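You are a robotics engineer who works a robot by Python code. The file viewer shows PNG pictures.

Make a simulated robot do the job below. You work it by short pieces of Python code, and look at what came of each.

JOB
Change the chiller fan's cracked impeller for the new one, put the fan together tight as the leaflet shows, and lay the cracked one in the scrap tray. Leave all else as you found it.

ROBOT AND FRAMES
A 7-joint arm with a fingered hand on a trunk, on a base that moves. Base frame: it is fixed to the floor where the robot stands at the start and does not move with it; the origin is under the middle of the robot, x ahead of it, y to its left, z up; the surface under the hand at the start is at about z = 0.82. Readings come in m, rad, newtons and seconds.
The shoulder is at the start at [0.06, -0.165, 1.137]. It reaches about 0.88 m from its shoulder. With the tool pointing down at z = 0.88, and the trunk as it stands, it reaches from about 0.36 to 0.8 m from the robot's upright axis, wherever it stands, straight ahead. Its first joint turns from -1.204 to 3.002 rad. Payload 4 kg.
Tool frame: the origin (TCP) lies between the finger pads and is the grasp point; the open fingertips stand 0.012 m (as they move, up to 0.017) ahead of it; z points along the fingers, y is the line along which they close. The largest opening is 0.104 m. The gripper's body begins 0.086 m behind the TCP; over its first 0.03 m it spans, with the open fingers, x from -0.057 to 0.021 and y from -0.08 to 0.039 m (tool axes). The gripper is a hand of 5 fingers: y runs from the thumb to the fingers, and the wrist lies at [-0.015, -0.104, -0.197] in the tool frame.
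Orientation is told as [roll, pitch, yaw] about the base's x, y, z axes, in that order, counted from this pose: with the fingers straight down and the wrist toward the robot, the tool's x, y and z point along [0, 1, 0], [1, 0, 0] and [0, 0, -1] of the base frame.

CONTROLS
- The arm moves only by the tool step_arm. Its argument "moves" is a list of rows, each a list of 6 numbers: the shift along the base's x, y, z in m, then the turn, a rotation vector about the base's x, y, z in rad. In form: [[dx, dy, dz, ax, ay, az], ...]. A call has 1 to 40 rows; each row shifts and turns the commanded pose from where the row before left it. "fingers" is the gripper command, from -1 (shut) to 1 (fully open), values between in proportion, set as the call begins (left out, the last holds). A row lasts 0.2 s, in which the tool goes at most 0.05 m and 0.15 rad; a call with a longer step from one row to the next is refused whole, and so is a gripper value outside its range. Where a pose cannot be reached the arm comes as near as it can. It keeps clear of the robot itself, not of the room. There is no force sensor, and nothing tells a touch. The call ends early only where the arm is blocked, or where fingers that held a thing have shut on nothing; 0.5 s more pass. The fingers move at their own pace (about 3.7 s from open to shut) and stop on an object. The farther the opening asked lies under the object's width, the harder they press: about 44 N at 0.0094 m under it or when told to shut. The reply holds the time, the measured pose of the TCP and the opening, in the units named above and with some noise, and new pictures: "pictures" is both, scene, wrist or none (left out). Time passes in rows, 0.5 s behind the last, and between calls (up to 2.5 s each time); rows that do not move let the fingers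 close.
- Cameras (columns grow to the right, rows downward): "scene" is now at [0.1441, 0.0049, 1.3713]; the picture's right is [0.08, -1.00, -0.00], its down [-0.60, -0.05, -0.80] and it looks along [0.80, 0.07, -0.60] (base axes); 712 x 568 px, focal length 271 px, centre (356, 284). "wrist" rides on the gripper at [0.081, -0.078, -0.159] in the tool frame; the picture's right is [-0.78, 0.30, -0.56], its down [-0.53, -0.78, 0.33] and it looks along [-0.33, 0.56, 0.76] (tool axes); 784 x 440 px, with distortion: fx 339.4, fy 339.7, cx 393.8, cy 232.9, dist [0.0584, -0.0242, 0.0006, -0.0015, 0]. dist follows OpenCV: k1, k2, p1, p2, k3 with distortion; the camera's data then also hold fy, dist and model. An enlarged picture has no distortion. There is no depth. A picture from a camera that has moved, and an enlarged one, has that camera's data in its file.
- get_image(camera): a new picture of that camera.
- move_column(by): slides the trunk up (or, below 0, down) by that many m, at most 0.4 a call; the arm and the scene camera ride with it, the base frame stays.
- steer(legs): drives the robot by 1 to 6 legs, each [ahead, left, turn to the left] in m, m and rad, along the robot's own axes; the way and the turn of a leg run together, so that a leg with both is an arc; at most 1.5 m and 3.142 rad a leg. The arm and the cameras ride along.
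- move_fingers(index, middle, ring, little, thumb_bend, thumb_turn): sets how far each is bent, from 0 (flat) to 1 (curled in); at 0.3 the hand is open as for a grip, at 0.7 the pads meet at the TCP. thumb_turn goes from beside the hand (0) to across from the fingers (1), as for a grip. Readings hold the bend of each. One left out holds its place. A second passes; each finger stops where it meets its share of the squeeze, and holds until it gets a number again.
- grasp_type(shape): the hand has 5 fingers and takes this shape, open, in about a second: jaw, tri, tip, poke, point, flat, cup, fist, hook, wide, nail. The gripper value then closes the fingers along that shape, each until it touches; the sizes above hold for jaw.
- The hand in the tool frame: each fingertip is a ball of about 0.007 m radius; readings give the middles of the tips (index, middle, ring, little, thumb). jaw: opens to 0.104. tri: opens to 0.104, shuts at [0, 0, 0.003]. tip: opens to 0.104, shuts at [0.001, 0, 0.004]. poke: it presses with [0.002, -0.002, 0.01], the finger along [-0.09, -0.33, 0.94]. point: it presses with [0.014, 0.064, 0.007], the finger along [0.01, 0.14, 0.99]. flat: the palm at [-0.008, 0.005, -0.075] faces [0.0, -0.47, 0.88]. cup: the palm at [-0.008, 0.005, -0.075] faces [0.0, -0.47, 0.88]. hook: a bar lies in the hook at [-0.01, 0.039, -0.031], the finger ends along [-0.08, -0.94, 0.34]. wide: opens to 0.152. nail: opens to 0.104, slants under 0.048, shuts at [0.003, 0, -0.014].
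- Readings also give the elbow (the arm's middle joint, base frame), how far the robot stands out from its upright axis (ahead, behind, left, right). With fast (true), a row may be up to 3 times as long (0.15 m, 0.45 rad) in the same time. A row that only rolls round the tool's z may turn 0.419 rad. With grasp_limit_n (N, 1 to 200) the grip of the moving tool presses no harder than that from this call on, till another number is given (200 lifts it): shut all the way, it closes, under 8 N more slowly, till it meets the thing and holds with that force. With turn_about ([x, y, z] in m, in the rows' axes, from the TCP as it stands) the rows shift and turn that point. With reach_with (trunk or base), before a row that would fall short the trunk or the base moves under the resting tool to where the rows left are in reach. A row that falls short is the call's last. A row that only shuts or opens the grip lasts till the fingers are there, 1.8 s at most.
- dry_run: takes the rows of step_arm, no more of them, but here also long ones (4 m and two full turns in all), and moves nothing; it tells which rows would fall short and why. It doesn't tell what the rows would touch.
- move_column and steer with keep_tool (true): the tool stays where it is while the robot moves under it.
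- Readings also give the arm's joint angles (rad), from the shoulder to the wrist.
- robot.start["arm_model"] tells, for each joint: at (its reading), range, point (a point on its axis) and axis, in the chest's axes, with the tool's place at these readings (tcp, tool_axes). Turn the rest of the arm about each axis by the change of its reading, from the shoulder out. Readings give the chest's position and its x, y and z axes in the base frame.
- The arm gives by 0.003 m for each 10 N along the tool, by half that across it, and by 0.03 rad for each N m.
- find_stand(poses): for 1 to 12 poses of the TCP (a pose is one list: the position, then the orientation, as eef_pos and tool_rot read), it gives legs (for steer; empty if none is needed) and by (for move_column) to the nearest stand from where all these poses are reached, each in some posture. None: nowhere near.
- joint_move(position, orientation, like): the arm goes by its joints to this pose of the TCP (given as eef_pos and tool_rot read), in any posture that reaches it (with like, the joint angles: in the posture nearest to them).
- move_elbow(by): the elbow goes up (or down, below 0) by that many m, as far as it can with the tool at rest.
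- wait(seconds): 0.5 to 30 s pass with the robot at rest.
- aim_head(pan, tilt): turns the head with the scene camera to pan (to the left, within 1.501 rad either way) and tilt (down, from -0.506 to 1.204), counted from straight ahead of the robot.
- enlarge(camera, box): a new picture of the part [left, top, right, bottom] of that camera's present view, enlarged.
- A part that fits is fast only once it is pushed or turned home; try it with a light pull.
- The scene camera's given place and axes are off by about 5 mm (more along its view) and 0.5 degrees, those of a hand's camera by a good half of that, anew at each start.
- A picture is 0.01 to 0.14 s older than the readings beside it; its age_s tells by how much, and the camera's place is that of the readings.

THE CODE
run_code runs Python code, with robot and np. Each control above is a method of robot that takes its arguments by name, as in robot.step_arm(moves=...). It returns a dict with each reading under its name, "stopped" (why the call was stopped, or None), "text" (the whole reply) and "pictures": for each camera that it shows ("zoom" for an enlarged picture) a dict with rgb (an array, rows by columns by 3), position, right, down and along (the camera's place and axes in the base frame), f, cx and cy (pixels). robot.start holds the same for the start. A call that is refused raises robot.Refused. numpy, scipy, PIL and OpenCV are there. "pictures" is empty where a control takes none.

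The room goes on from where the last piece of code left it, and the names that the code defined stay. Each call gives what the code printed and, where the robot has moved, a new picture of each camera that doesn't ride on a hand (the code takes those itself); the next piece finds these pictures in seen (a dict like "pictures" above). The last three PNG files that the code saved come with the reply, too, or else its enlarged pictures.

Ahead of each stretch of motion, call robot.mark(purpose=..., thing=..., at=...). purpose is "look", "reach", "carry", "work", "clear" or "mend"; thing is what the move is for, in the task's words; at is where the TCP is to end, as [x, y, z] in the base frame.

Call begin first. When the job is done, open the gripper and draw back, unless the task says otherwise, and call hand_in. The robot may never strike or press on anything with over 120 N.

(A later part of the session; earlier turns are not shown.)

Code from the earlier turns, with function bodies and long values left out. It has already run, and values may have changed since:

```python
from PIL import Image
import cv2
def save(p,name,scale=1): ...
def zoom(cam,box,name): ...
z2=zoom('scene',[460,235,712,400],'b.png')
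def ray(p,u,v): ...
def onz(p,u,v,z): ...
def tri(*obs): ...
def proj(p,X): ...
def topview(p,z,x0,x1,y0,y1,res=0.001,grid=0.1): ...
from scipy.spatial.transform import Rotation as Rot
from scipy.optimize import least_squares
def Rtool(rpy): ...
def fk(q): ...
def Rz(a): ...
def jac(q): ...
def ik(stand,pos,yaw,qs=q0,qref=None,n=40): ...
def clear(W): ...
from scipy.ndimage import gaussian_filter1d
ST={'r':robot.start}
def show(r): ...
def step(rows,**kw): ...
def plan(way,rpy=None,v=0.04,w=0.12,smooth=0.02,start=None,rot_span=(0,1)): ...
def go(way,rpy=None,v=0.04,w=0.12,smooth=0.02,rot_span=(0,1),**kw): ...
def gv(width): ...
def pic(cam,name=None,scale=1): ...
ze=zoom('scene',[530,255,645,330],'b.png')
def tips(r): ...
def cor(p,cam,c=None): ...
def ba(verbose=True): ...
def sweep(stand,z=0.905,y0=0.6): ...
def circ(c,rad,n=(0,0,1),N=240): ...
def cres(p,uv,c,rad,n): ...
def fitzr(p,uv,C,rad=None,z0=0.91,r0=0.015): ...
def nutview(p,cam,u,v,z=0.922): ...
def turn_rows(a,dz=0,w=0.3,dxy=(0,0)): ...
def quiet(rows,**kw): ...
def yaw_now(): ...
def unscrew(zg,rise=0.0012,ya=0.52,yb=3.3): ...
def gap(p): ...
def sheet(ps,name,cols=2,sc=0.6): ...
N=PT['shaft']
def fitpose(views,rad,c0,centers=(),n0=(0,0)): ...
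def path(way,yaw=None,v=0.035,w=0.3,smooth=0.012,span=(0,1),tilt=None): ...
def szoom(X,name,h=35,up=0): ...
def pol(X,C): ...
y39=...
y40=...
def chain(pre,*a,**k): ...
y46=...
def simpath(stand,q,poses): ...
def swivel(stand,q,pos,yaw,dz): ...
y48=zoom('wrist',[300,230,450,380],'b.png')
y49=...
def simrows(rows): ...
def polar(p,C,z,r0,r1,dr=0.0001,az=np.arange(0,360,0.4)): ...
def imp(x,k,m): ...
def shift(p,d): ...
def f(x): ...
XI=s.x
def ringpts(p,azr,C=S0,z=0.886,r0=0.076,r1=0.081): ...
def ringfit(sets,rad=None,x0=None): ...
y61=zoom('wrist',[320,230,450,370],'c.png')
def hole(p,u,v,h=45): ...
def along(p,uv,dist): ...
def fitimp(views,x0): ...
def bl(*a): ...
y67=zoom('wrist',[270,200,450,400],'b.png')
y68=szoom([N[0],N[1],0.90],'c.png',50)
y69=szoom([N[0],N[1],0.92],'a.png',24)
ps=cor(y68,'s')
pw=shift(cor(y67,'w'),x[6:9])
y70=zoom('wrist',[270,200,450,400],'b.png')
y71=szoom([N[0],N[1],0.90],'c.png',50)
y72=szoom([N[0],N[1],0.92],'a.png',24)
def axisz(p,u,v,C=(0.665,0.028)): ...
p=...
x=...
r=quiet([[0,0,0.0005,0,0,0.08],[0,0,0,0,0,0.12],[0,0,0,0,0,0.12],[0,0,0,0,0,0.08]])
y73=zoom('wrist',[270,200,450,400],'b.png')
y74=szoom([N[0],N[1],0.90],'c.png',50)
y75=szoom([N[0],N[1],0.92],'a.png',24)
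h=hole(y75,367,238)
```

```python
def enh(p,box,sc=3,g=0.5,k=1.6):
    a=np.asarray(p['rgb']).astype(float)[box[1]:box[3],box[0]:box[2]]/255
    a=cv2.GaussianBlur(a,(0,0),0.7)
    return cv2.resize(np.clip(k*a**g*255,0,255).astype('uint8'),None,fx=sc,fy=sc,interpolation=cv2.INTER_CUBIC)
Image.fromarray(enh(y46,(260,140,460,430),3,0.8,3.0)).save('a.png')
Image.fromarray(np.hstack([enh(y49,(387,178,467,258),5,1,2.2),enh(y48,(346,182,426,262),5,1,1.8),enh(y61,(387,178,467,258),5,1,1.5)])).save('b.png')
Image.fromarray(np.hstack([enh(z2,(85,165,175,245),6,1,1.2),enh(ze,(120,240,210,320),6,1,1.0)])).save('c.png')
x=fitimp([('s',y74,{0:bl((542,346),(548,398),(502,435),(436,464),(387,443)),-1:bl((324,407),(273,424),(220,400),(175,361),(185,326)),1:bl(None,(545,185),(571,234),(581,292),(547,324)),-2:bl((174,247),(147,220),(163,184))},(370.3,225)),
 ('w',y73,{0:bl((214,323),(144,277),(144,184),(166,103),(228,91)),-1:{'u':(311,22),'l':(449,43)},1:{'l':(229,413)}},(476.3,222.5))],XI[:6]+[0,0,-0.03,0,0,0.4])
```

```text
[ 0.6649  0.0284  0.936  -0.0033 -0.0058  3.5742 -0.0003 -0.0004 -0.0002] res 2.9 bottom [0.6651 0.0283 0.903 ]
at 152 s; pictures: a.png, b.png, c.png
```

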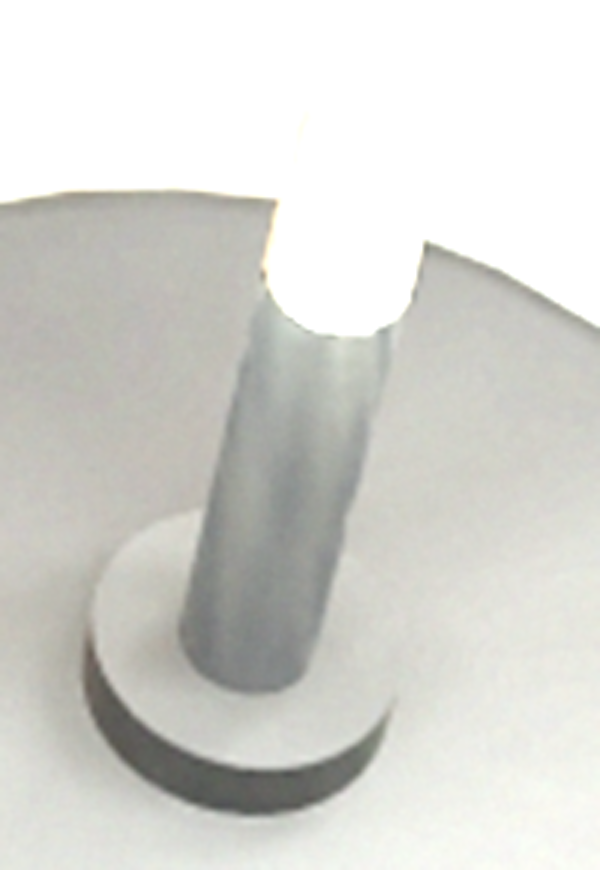

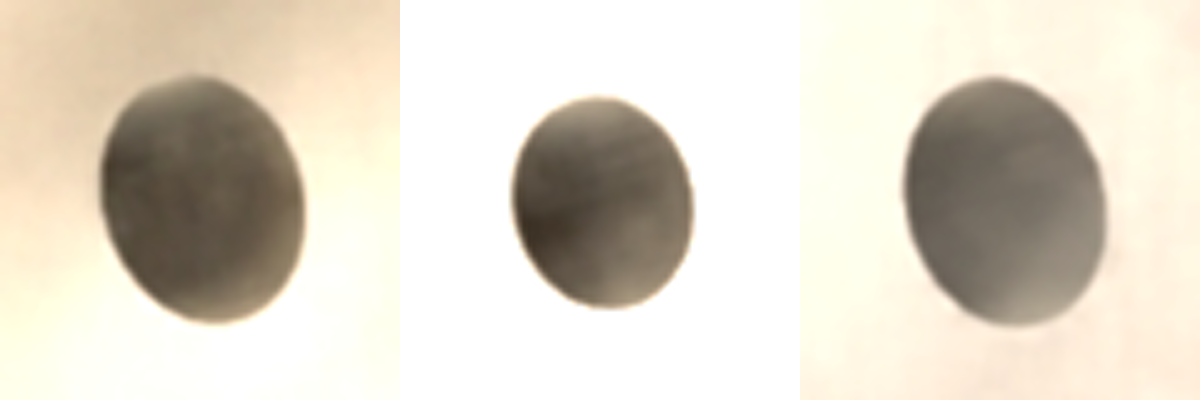

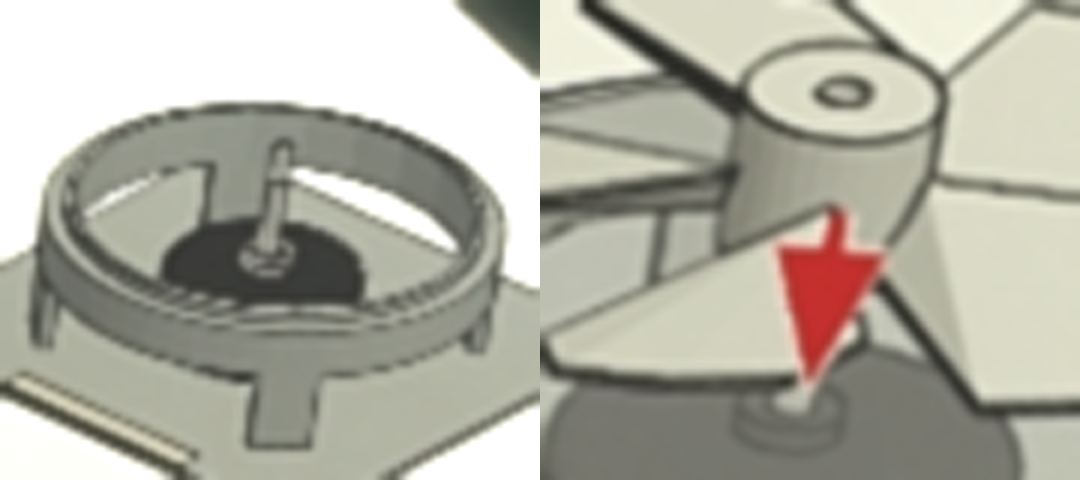

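```python
robot.mark(purpose='carry',thing='new impeller',at=[0.665,0.028,0.896])
r=quiet([[0,0,-0.0015,0,0,0],[0,0,-0.0015,0,0,0]]); r35=r; show(r)
y76=zoom('wrist',[270,200,450,400],'b.png');y77=szoom([N[0],N[1],0.90],'c.png',50);y78=szoom([N[0],N[1],0.92],'a.png',24)
h=hole(y78,367,240);print(h,axisz(cor(y78,'s'),*h[0]))
```

```text
t 152.7 [0.6653, 0.0288, 0.9314] [-0.069, 0.005, 1.29] w 0.0262 elb [0.3594, -0.2193, 1.0973] stop None
t 152.7 pos [0.6653, 0.0288, 0.9314] rot [-0.069, 0.005, 1.29] w 0.0262 stopped None
  q [2.04, 1.834, -1.984, 2.22, 1.899, -1.166, -0.817] elbow [0.3594, -0.2193, 1.0973] base [0.2793, 0.2731, 0.152] chest [0.2817, 0.2694, 1.1381]
  bend [0.61, 0.62, 1.0, 1.0, 0.59, 1.0] tips [[0.0083, 0.019, 0.0031], [-0.0091, 0.0177, 0.0029], [-0.0251, -0.0032, -0.0654], [-0.0369, -0.0063, -0.0701], [0.001, -0.0218, 0.003]]
(array([369.686 , 233.5169]), (42.87319564819336, 56.22166061401367)) [0.6651 0.0281 0.935 ]
at 153 s; pictures: scene, b.png, c.png, a.png
```

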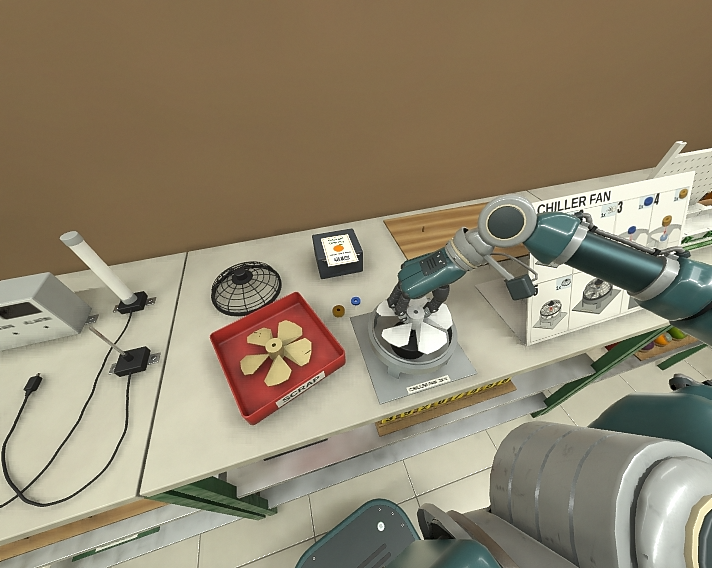

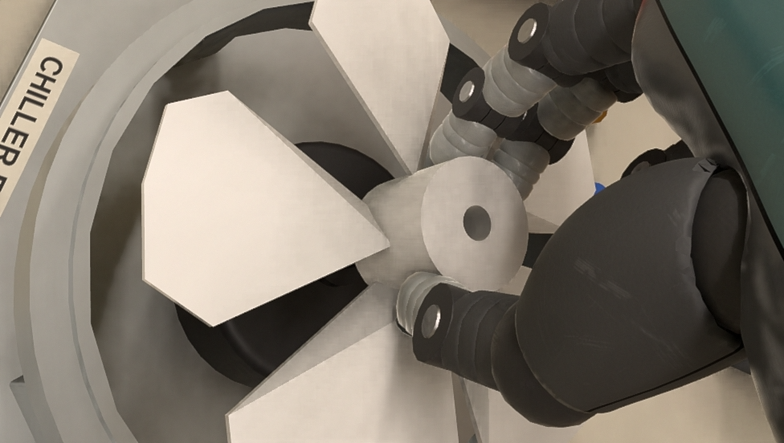

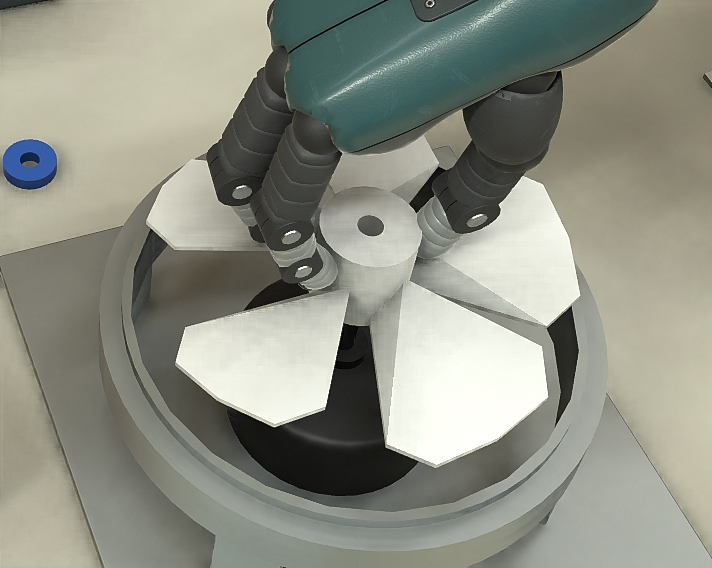

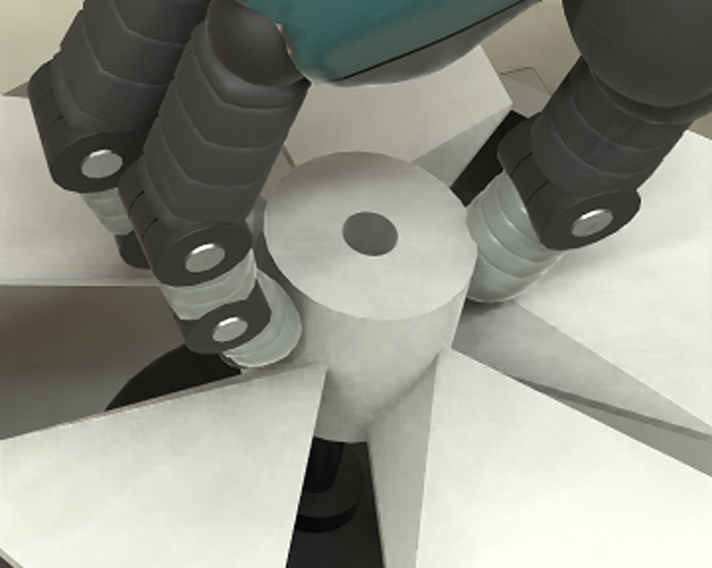

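```python
def edge_r(p,C,z,r0,r1,az,sign=0):
    im=polar(p,C,z,r0,r1,dr=0.00005,az=np.array(az,float)).astype(float).mean(2)
    im=gaussian_filter1d(im,1.5,axis=1,mode='nearest')
    g=gaussian_filter1d(im,4,axis=0,order=1,mode='nearest');g=np.abs(g) if sign==0 else g*sign
    return (r0+g.argmax(0)*0.00005)*1000
C0=np.array([0.665,0.028])
az=np.arange(120,216,4)
for nm,p in [('bare',y46),('now',y78)]:
    print(nm,'shoulder bottom',edge_r(cor(p,'s'),C0,0.8614,0.0075,0.011,az,1).round(2))
print('thread end',edge_r(cor(y46,'s'),C0,0.902,0.0025,0.0055,np.arange(60,220,8),-1).round(2))
print('tip',edge_r(cor(y46,'s'),C0,0.9185,0.002,0.0036,np.arange(0,360,15)).round(2))
print('hub bottom',edge_r(cor(y78,'s'),C0,0.902,0.014,0.02,np.arange(138,172,2),-1).round(2))
print('hub top',edge_r(cor(y78,'s'),C0,0.935,0.0155,0.0185,np.arange(0,360,10)).round(2))
def tv(p,c,z,h=0.025,k=1,res=0.0001): return np.clip(topview(cor(p,c),z,C0[0]-h,C0[0]+h,C0[1]-h,C0[1]+h,res=res,grid=0)[:int(2*h/res),:int(2*h/res)].astype(float)*k,0,255).astype('uint8')
def ring(im,r,col=(255,0,0)):
    im=np.ascontiguousarray(im)
    for a in range(0,360,6): cv2.circle(im,(int(round(im.shape[1]/2+r*1e4*np.cos(np.radians(a)))),int(round(im.shape[0]/2+r*1e4*np.sin(np.radians(a))))),0,col,1)
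    return im
Image.fromarray(np.hstack([ring(tv(y46,'s',0.902,k=2),0.004),ring(tv(y78,'s',0.902,k=2),0.017)])).save('a.png')
y79=zoom('wrist',[325,290,375,335],'x.png');Image.fromarray(enh(y79,(0,0,784,440),1,0.8,2.5)).save('b.png')
```

```text
bare shoulder bottom [9.3  9.35 9.35 9.35 9.4  9.4  9.4  9.4  9.4  9.4  9.4  9.4  9.35 9.35
 9.3  9.3  9.3  9.25 9.25 9.2  9.2  9.15 9.15 9.1 ]
now shoulder bottom [ 8.3  10.75 10.75  9.35  9.3   9.3   9.25  9.25  9.2   9.2   9.2   9.2
  9.2   9.2   9.15  9.15  9.1   9.05  9.05  9.    9.    8.95  8.9   8.9 ]
thread end [3.7  3.7  3.7  3.7  3.7  3.7  3.7  3.75 3.75 3.75 3.75 3.75 3.8  3.8
 3.85 3.9  3.95 3.95 4.   4.  ]
tip [3.   3.   2.95 2.9  2.85 2.8  2.8  2.85 2.9  2.85 2.85 2.85 2.9  2.95
 3.05 3.15 3.15 3.2  3.2  3.25 3.25 3.25 3.2  3.2 ]
hub bottom [17.75 17.8  17.8  17.8  17.75 17.7  17.7  17.7  17.65 17.6  17.55 17.55
 17.55 17.5  17.45 14.1  14.  ]
hub top [17.15 17.1  17.1  16.9  17.05 17.05 17.05 17.05 17.05 17.   17.   17.
 16.95 16.95 16.95 16.95 16.95 16.95 16.95 16.9  16.9  16.9  16.9  16.9
 16.85 16.85 16.85 16.85 16.85 16.85 16.85 17.2  17.05 17.   17.05 17.05]
at 153 s; pictures: a.png, x.png, b.png
```

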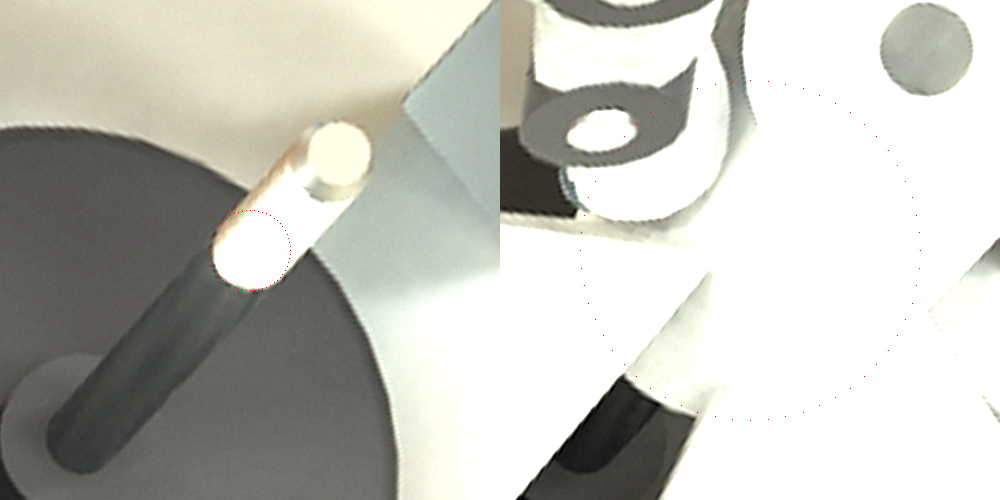

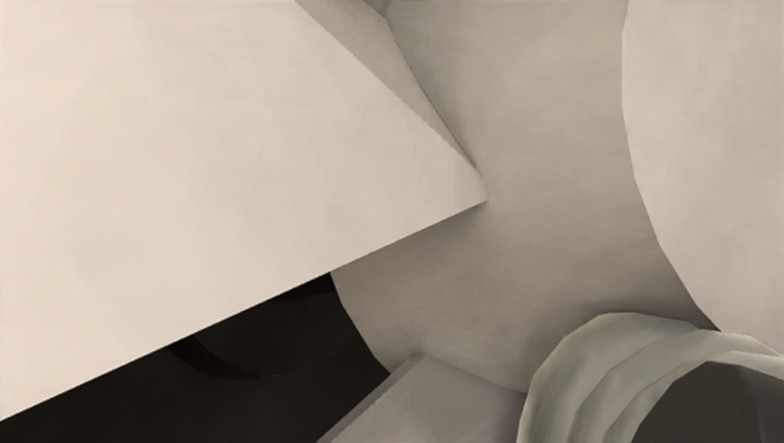

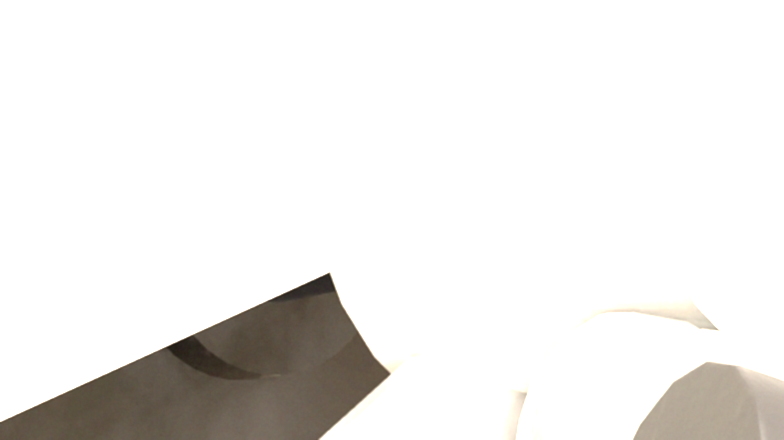

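```python
def rays(p,uv): return np.array([ray(p,u,v)[1] for u,v in uv])
def erays(p,z,r0,r1,az,sign=0,C=C0):
    rr=edge_r(p,C,z,r0,r1,az,sign)/1000;a=np.radians(az)
    return np.stack([C[0]+rr*np.cos(a),C[1]+rr*np.sin(a),np.full(len(a),z)],1)-p['position']
y80=zoom('wrist',[340,255,430,335],'a.png');y81=zoom('wrist',[150,180,420,440],'b.png')
pw,pz,ps,pr=cor(y81,'w'),cor(y79,'w'),cor(y78,'s'),cor(y77,'s')
Dring_w=np.vstack([ringpts(pw,[(118,255)],r0=0.075,r1=0.081)[::2],ringpts(cor(y76,'w'),[(118,220)],r0=0.075)[::2]]);Dring_s=ringpts(pr,[(30,45),(85,235)])[::2]
W_={'sh_top':rays(pz,[(190,335),(205,355),(235,371),(275,375),(315,365),(345,346),(358,330)]),'sh_bot':rays(pz,[(168,346),(190,366),(215,377),(250,380)]),
 'hb':rays(pz,[(330,272),(341,302),(374,357),(390,374)]),'ht':rays(pz,[(628,0),(622,50),(622,105),(635,178),(660,245),(695,303),(720,330)])}
hw=hole(y76,477,223,28);Dh=ray(cor(y76,'w'),*hw[0])[1];print(hw)
S_={'sh_bot':erays(ps,0.8614,0.0075,0.011,np.arange(136,216,8),1),'hb':erays(ps,0.902,0.014,0.02,np.arange(138,166,4),-1),'ht':erays(ps,0.935,0.0155,0.0185,np.arange(0,360,20))}
def jf(x,det=False):
    ax=x[:2];zr=x[2];top=x[3:6];n=Rot.from_rotvec([x[6],x[7],0]).apply([0,0,1]);ow=pw['position']+x[8:11];Rw=Rot.from_rotvec(x[11:14]);zs,rs,rr,ph,hh,th=x[14:20];o={}
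    def cr(org,D,c,rad,n=np.array([0,0,1.])):
        X=org+D*(((c-org)@n)/(D@n))[:,None];return np.linalg.norm(X-c,axis=1)-rad
    def pg(org,D):
        X=org+D*((zr-org[2])/D[:,2])[:,None];d=X[:,:2]-ax;a=(np.arctan2(d[:,1],d[:,0])-ph)%(np.pi/12)-np.pi/24;return (np.hypot(*d.T)*np.cos(a)-rr)*0.5
    o['rw']=pg(ow,Rw.apply(Dring_w));o['rs']=pg(ps['position'],Dring_s)
    for nm,org,DD,R in [('w',ow,W_,Rw),('s',ps['position'],S_,Rot.identity())]:
        for k,D in DD.items():
            c,rad,nn={'sh_top':(np.r_[ax,zs+th],rs,np.array([0,0,1.])),'sh_bot':(np.r_[ax,zs],rs,np.array([0,0,1.])),'hb':(top-hh*n,0.01697,n),'ht':(top,0.01697,n)}[k]
            o[nm+k]=cr(org,R.apply(D),c,rad,nn)
    d=Rw.apply(Dh);o['hole']=2*((top-ow)-d*((top-ow)@d))
    if det: return {k:round(float(np.median(np.abs(v)))*1000,3) for k,v in o.items()}
    return np.r_[np.concatenate(list(o.values()))/1e-4,x[8:11]/0.002,x[11:14]/0.005,(x[6:8]-[-0.0033,-0.0058])/0.005,(hh-0.034)/0.0005]
s=least_squares(jf,np.r_[C0,0.887,C0,0.9355,0,0,np.zeros(6),0.8614,0.009,0.0782,-0.108,0.034,0.004],x_scale='jac',loss='soft_l1');x=s.x
n=Rot.from_rotvec([x[6],x[7],0]).apply([0,0,1]);print(x,jf(x,True));print('top-axis mm',(x[3:5]-x[:2])*1000,'bottom-axis mm',((x[3:6]-x[18]*n)[:2]-x[:2])*1000,'z',x[5]-x[18])
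```

```text
(array([476.6987, 222.679 ]), (27.442394256591797, 35.56361389160156))
[ 0.666   0.0273  0.8853  0.6654  0.0278  0.9344  0.0032 -0.0037 -0.0008
 -0.0012 -0.0014  0.0002 -0.0025 -0.0013  0.8594  0.0092  0.0785 -0.1079
  0.0342  0.004 ] {'rw': 0.016, 'rs': 0.017, 'wsh_top': 0.071, 'wsh_bot': 0.049, 'whb': 0.034, 'wht': 0.053, 'ssh_bot': 0.02, 'shb': 0.023, 'sht': 0.02, 'hole': 0.073}
top-axis mm [-0.6251  0.416 ] bottom-axis mm [-0.4998  0.5267] z 0.9002476982853823
at 153 s; pictures: a.png, b.png
```

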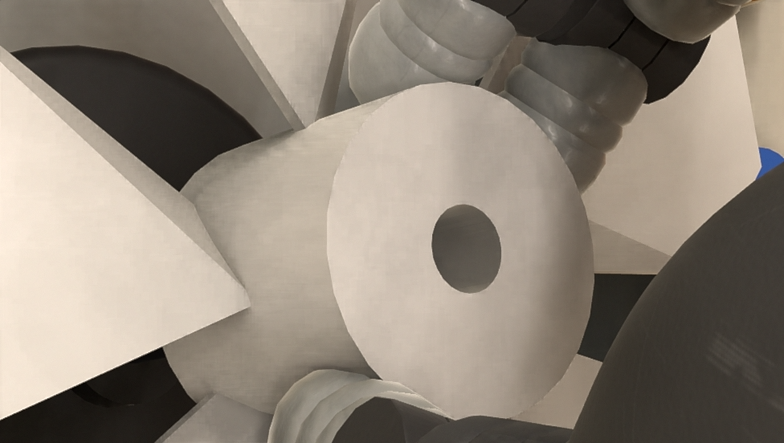

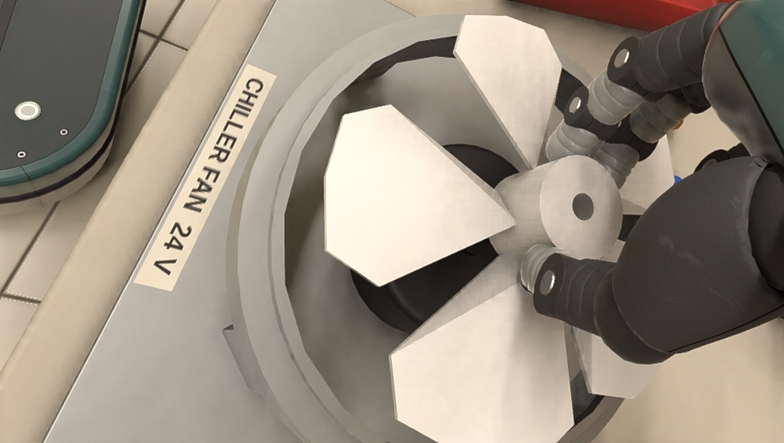

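```python
XJ=x.copy()
def measure(z0=0.935):
    global pw,ps,Dring_w,Dring_s,W_,S_,Dh
    a=zoom('wrist',[150,180,420,440],'x.png');b=zoom('wrist',[270,200,450,400],'b.png');c=zoom('wrist',[325,290,375,335],'c.png')
    d=szoom([N[0],N[1],0.90],'x.png',50);e=szoom([N[0],N[1],0.92],'a.png',24);save(b,'b.png');save(c,'c.png')
    pw,pz,ps,pr=cor(a,'w'),cor(c,'w'),cor(e,'s'),cor(d,'s');ya=np.degrees(yaw_now())-74
    Dring_w=np.vstack([ringpts(pw,[(118+ya,255+ya)],r0=0.075,r1=0.081)[::2],ringpts(cor(b,'w'),[(118+ya,220+ya)],r0=0.075)[::2]]);Dring_s=ringpts(pr,[(30,45),(85,235)])[::2]
    hw=hole(b,477,223,28);Dh=ray(cor(b,'w'),*hw[0])[1]
    hs=hole(e,*proj(ps,[*C0,z0])[0]);hs=hole(e,*hs[0]);T=axisz(ps,*hs[0]);print('scene top',T,'wrist hole',hw[0])
    Tw=onz(cor(b,'w'),*hw[0],ST['r']['eef_pos'][2]+0.0044)
    W_={'ht':erays(cor(b,'w'),Tw[2],0.0155,0.0185,np.arange(0,360,20),0,Tw)}
    S_={'ht':erays(ps,T[2],0.0155,0.0185,np.arange(0,360,20),0,T),'hb':erays(ps,T[2]-0.034,0.014,0.02,np.arange(138,166,4)+ya,-1,T),'sh_bot':erays(ps,0.8614,0.0075,0.011,np.arange(136,216,8),1)}
    x0=XJ.copy();x0[5]+=T[2]-0.935
    s=least_squares(lambda x:np.r_[jf(x),(x[14]-x[2]+0.0259)/0.0003,(x[15]-0.0092)/0.0001,(x[19]-0.004)/0.0001],x0,x_scale='jac',loss='soft_l1');x=s.x
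    n=Rot.from_rotvec([x[6],x[7],0]).apply([0,0,1]);print(jf(x,True),'tilt',x[6:8]);print('top-axis mm',(x[3:5]-x[:2])*1000,'bottom-axis mm',((x[3:6]-x[18]*n)[:2]-x[:2])*1000,'bottom over step mm',(x[5]-x[18]-x[2]-0.0149)*1000)
measure()
u=np.array([0.72,-0.69])
robot.mark(purpose='work',thing='new impeller',at=[0.666,0.028,0.930])
r=quiet([[0,0,0.002,0,0,0],[0,0,0.0018,0,0,0]]+[[*(u*0.0004),0,0,0,0]]*3); r36=r
measure()
```

```text
scene top [0.6651 0.0281 0.935 ] wrist hole [476.6931 222.6689]
{'rw': 0.019, 'rs': 0.018, 'wht': 0.023, 'sht': 0.013, 'shb': 0.035, 'ssh_bot': 0.019, 'hole': 0.043} tilt [-0.0005 -0.0044]
top-axis mm [-0.6782  0.4695] bottom-axis mm [-0.5277  0.4523] bottom over step mm 0.04579744508972569
t 153.8 [0.6658, 0.0285, 0.9316] [-0.067, 0.003, 1.293] w 0.0261 elb [0.3588, -0.2217, 1.0998] stop None
scene top [0.6651 0.0281 0.9357] wrist hole [476.4425 222.0578]
{'rw': 0.017, 'rs': 0.024, 'wht': 0.024, 'sht': 0.028, 'shb': 0.014, 'ssh_bot': 0.012, 'hole': 0.038} tilt [0.0051 0.0028]
top-axis mm [-0.2242  0.3247] bottom-axis mm [-0.3216  0.4996] bottom over step mm -0.0482660534862657
at 154 s; pictures: scene, a.png, b.png, c.png
```

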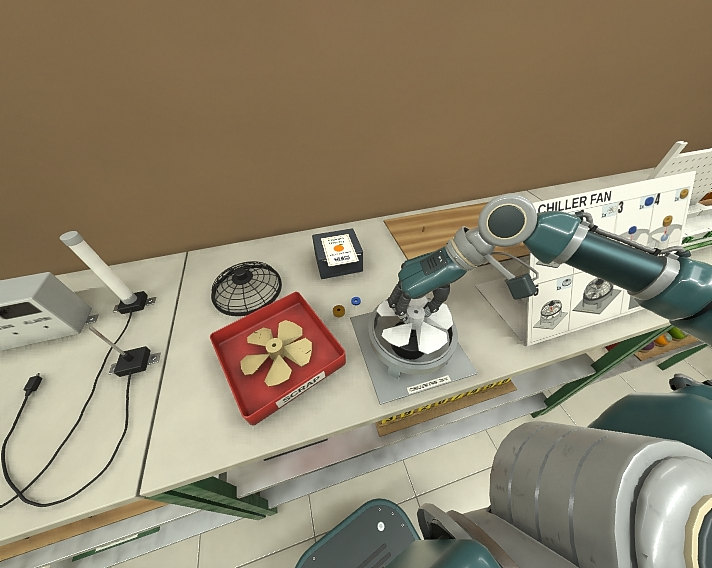

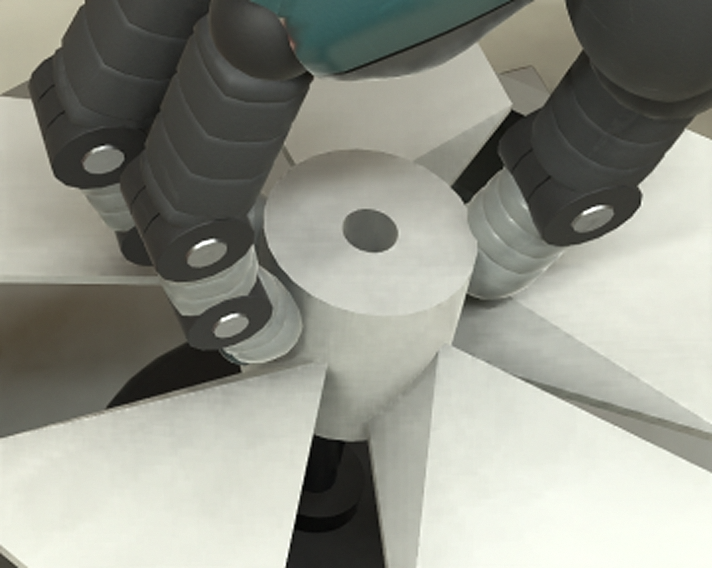

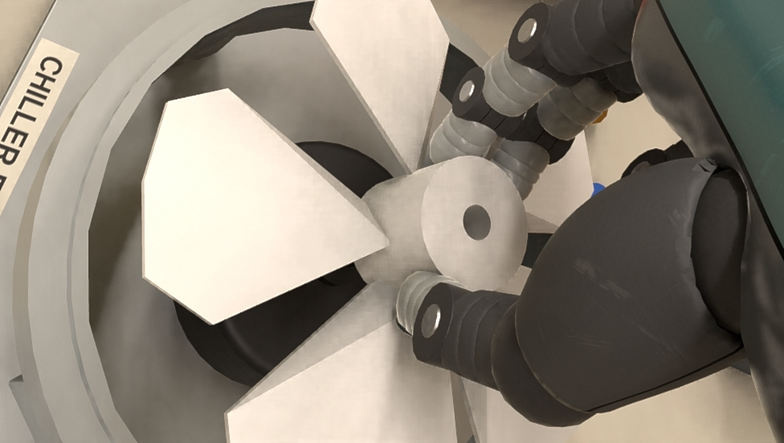

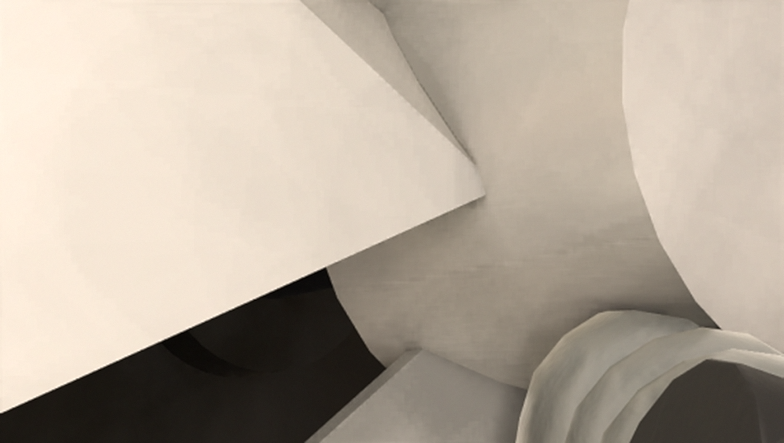

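```python
r=quiet([[0.0001,-0.0002,0.001,0,0,0],[0.0002,-0.0004,0,0,0,0]]); r37=r
measure()
```

```text
t 154.7 [0.6661, 0.0295, 0.9321] [-0.063, 0.003, 1.292] w 0.0256 elb [0.3588, -0.2217, 1.0998] stop None
scene top [0.6653 0.0284 0.9368] wrist hole [476.2614 221.9455]
{'rw': 0.021, 'rs': 0.023, 'wht': 0.045, 'sht': 0.049, 'shb': 0.027, 'ssh_bot': 0.017, 'hole': 0.132} tilt [0.0092 0.0125]
top-axis mm [0.4559 0.1477] bottom-axis mm [0.0187 0.4698] bottom over step mm -0.03898073432837337
at 155 s; pictures: scene, a.png, b.png, c.png
```

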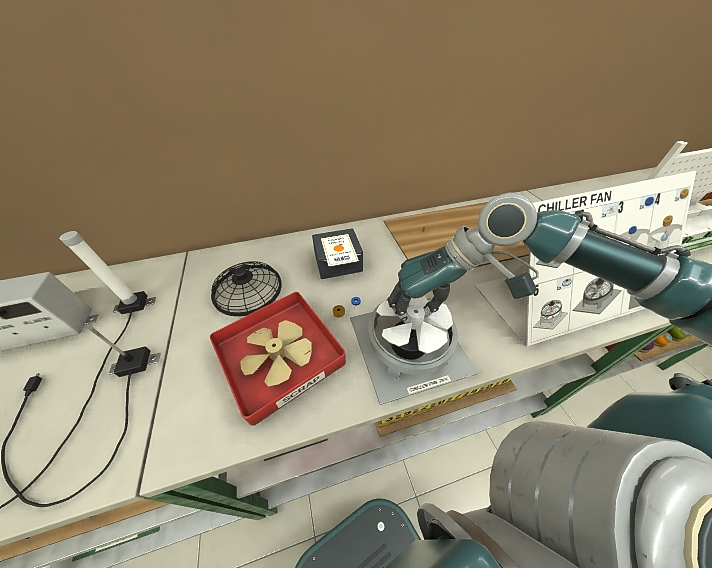

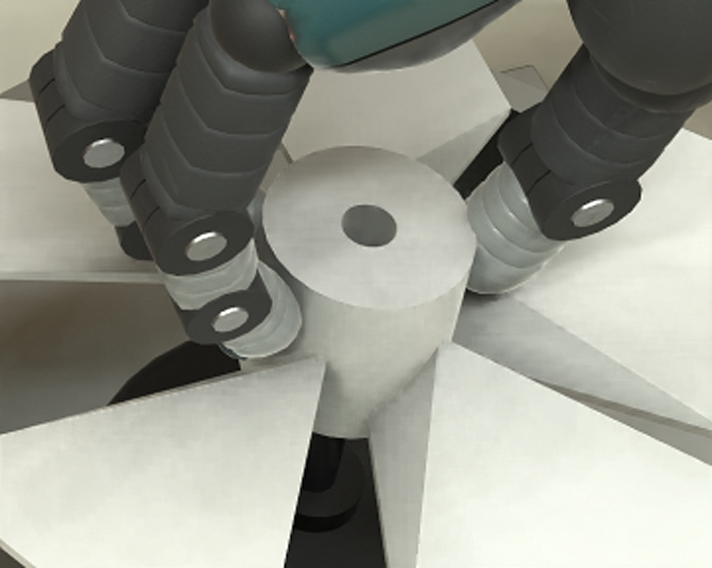

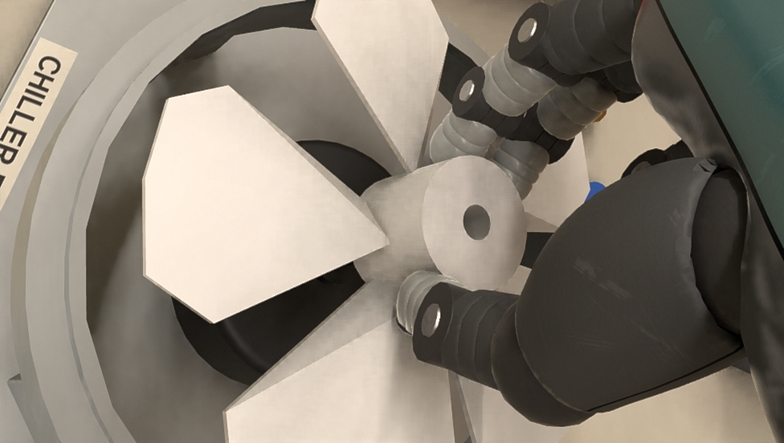

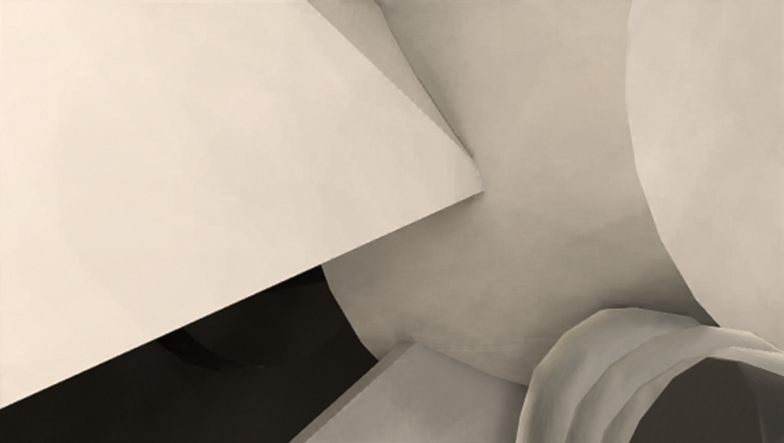

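```python
r=quiet([[0,-0.0003,-0.0005,0,0,0.06],[0,-0.0002,-0.0005,0,0,0.07],[0,0,-0.001,0,0,0.07]]); r38=r
measure()
```

```text
t 156.4 [0.6658, 0.0274, 0.9268] [-0.059, 0.005, 1.495] w 0.0261 elb [0.3743, -0.2205, 1.1055] stop None
scene top [0.6645 0.0274 0.9336] wrist hole [475.3057 220.1504]
{'rw': 0.017, 'rs': 0.021, 'wht': 0.028, 'sht': 0.025, 'shb': 0.047, 'ssh_bot': 0.134, 'hole': 0.078} tilt [0.0179 0.0038]
top-axis mm [-0.0835 -1.2761] bottom-axis mm [-0.2163 -0.657 ] bottom over step mm -3.629603715779004
at 156 s; pictures: scene, a.png, b.png, c.png
```

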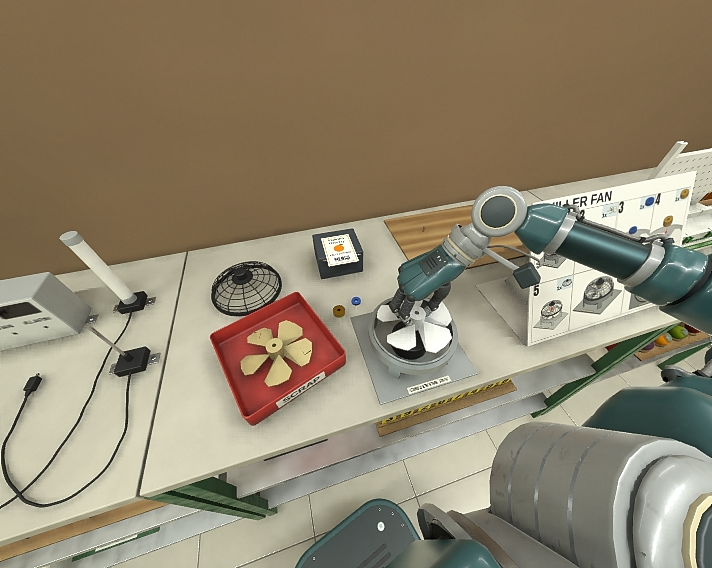

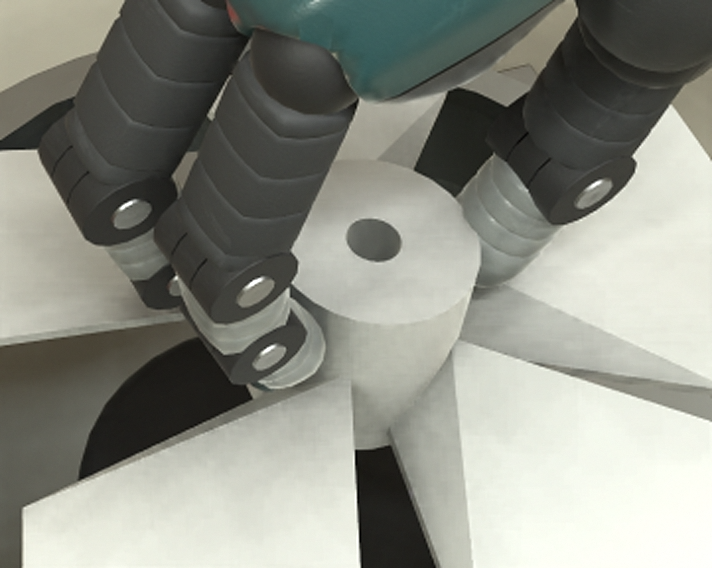

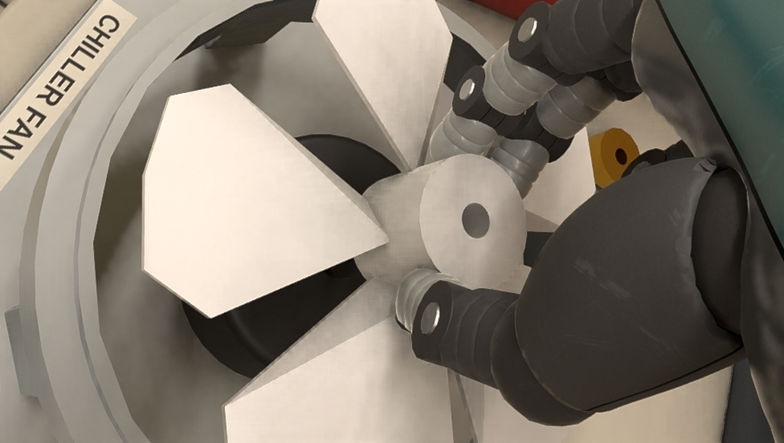

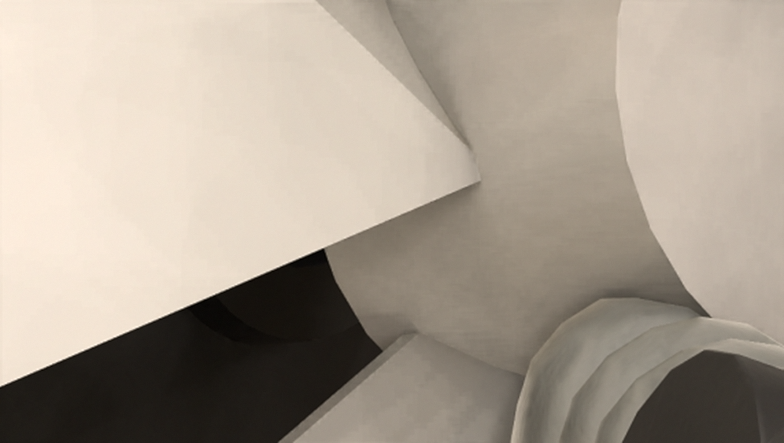

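```python
robot.mark(purpose='carry',thing='new impeller',at=[0.666,0.028,0.894])
z=ST['r']['eef_pos'][2]
r=quiet([[0,0.0005,-0.003,-0.005,0,0],[0,0.0004,-0.005,-0.005,0,0],[0,0,-0.005,0,0,0],[0,0,-0.004,0,0,0]])
if r['eef_pos'][2]<z-0.014:
    r=quiet([[0,0,-d,0,0,0] for d in (0.004,0.005,0.005,0.003,0.002)])
r39=r;show(r)
y82=szoom([N[0],N[1],0.905],'a.png',22);y83=zoom('wrist',[320,230,450,370],'b.png');save(y40,'c.png')
```

```text
t 157.6 [0.6656, 0.0281, 0.9104] [-0.059, 0.012, 1.496] w 0.0261 elb [0.377, -0.2163, 1.1082] stop None
t 158.9 [0.6661, 0.0276, 0.8942] [-0.06, 0.014, 1.492] w 0.0265 elb [0.3768, -0.2213, 1.1095] stop None
t 158.9 pos [0.6661, 0.0276, 0.8942] rot [-0.06, 0.014, 1.492] w 0.0265 stopped None
  q [1.965, 1.765, -2.054, 2.14, 1.972, -1.14, -1.091] elbow [0.3768, -0.2213, 1.1095] base [0.2793, 0.2731, 0.152] chest [0.281, 0.269, 1.1379]
  bend [0.61, 0.62, 1.0, 1.0, 0.6, 1.0] tips [[0.0095, 0.0191, 0.002], [-0.0089, 0.0186, 0.0026], [-0.0251, -0.0032, -0.0654], [-0.0369, -0.0063, -0.0701], [0.0018, -0.0214, 0.0027]]
at 159 s; pictures: scene, a.png, b.png, c.png
```

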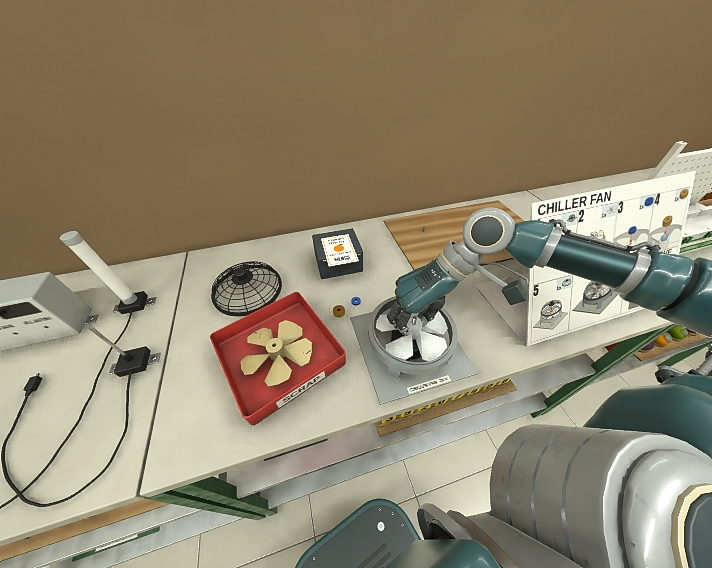

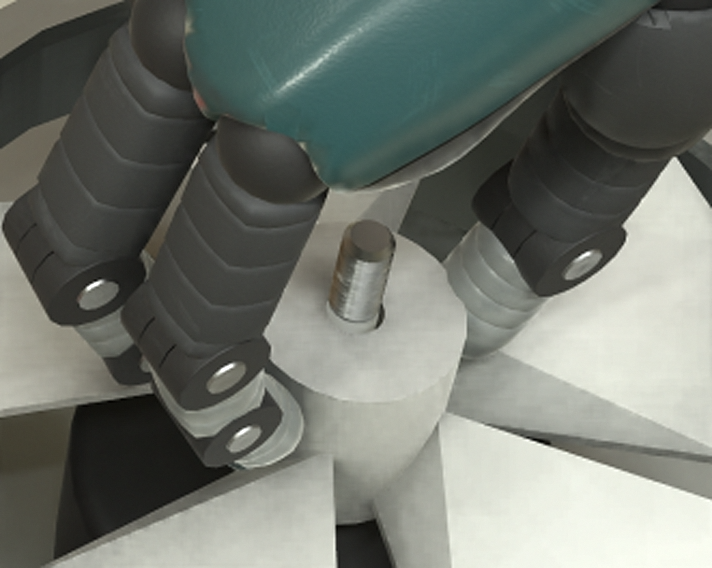

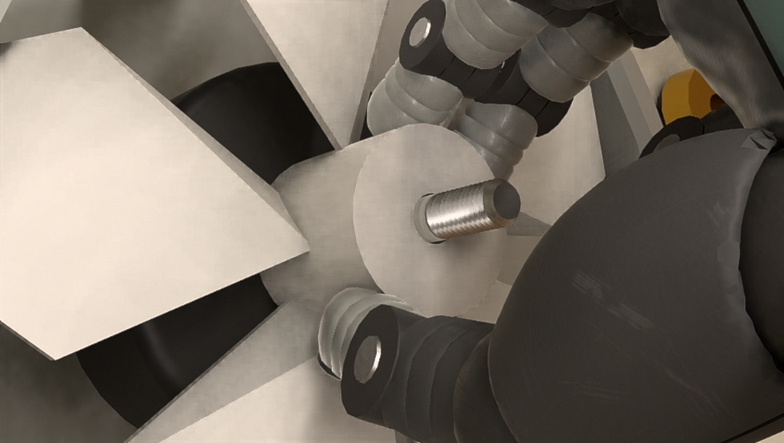

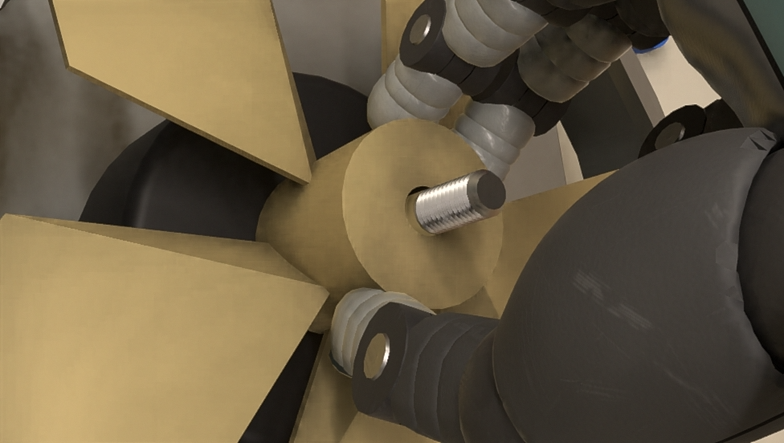

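```python
robot.mark(purpose='work',thing='new impeller',at=[0.666,0.0276,0.893])
r=quiet([[0,0,-0.003,0,0,0],[0,0,0,0,0,0],[0,0,0.005,0,0,0]])
robot.mark(purpose='clear',thing='new impeller',at=[0.69,0.037,0.955])
p=np.array(ST['r']['eef_pos'])
r=quiet(np.vstack([np.zeros(6),path([[p[0],p[1],0.945],[0.705,0.042,0.96]],1.05,span=(0.35,1),tilt=(0,0),smooth=0.008)]),fingers=gv(0.046))
y84=szoom([N[0],N[1],0.905],'c.png',22)
SP=onz(cor(y39,'s'),448,237,0.825);print('spacer',SP)
robot.mark(purpose='reach',thing='blue spacer',at=[0.8225,0.0847,0.815])
r=robot.grasp_type(shape='nail');ST['r']=r
rows=path([[0.8225,0.0847,0.935],[0.8225,0.0847,0.828]],-0.259,v=0.03,span=(0,0.62),tilt=(-0.003,-0.028))
t=robot.dry_run(moves=rows.tolist())['text'];print(len(rows),t)
if t.startswith('every'):
    r=quiet(rows,fingers=gv(0.034),grasp_limit_n=200); r40=r; show(r)
    y85=zoom('wrist',[300,190,470,350],'a.png');y86=szoom([0.815,0.1,0.83],'b.png',30)
```

```text
t 159.8 [0.6662, 0.0274, 0.8943] [-0.061, 0.015, 1.494] w 0.0266 elb [0.3768, -0.2213, 1.1095] stop None
t 162.8 [0.705, 0.0423, 0.961] [0.0, -0.001, 1.047] w 0.0468 elb [0.3938, -0.2204, 1.119] stop None
spacer [0.8228 0.0878 0.825 ]
17 every row is in reach
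fingertips at the last pose, as now bent (base frame): [[0.876, 0.071, 0.825], [0.815, 0.078, 0.873], [0.808, 0.063, 0.881], [0.804, 0.053, 0.888], [0.766, 0.1, 0.823]]
t 167.6 [0.8231, 0.0856, 0.8275] [0.002, -0.024, -0.256] w 0.0332 elb [0.5638, -0.1572, 1.1453] stop None
t 167.6 pos [0.8231, 0.0856, 0.8275] rot [0.002, -0.024, -0.256] w 0.0332 stopped None
  q [1.696, 1.152, -2.1, 2.101, 0.665, -1.155, 1.672] elbow [0.5638, -0.1572, 1.1453] base [0.2793, 0.2731, 0.152] chest [0.2835, 0.2697, 1.1369]
  bend [0.69, 0.93, 0.95, 0.96, 0.49, 1.0] tips [[0.0018, 0.0237, -0.0131], [-0.0088, -0.0038, -0.047], [-0.0251, -0.0075, -0.0551], [-0.0369, -0.0078, -0.0623], [0.0017, -0.025, -0.015]]
at 168 s; pictures: scene, c.png, a.png, b.png
```

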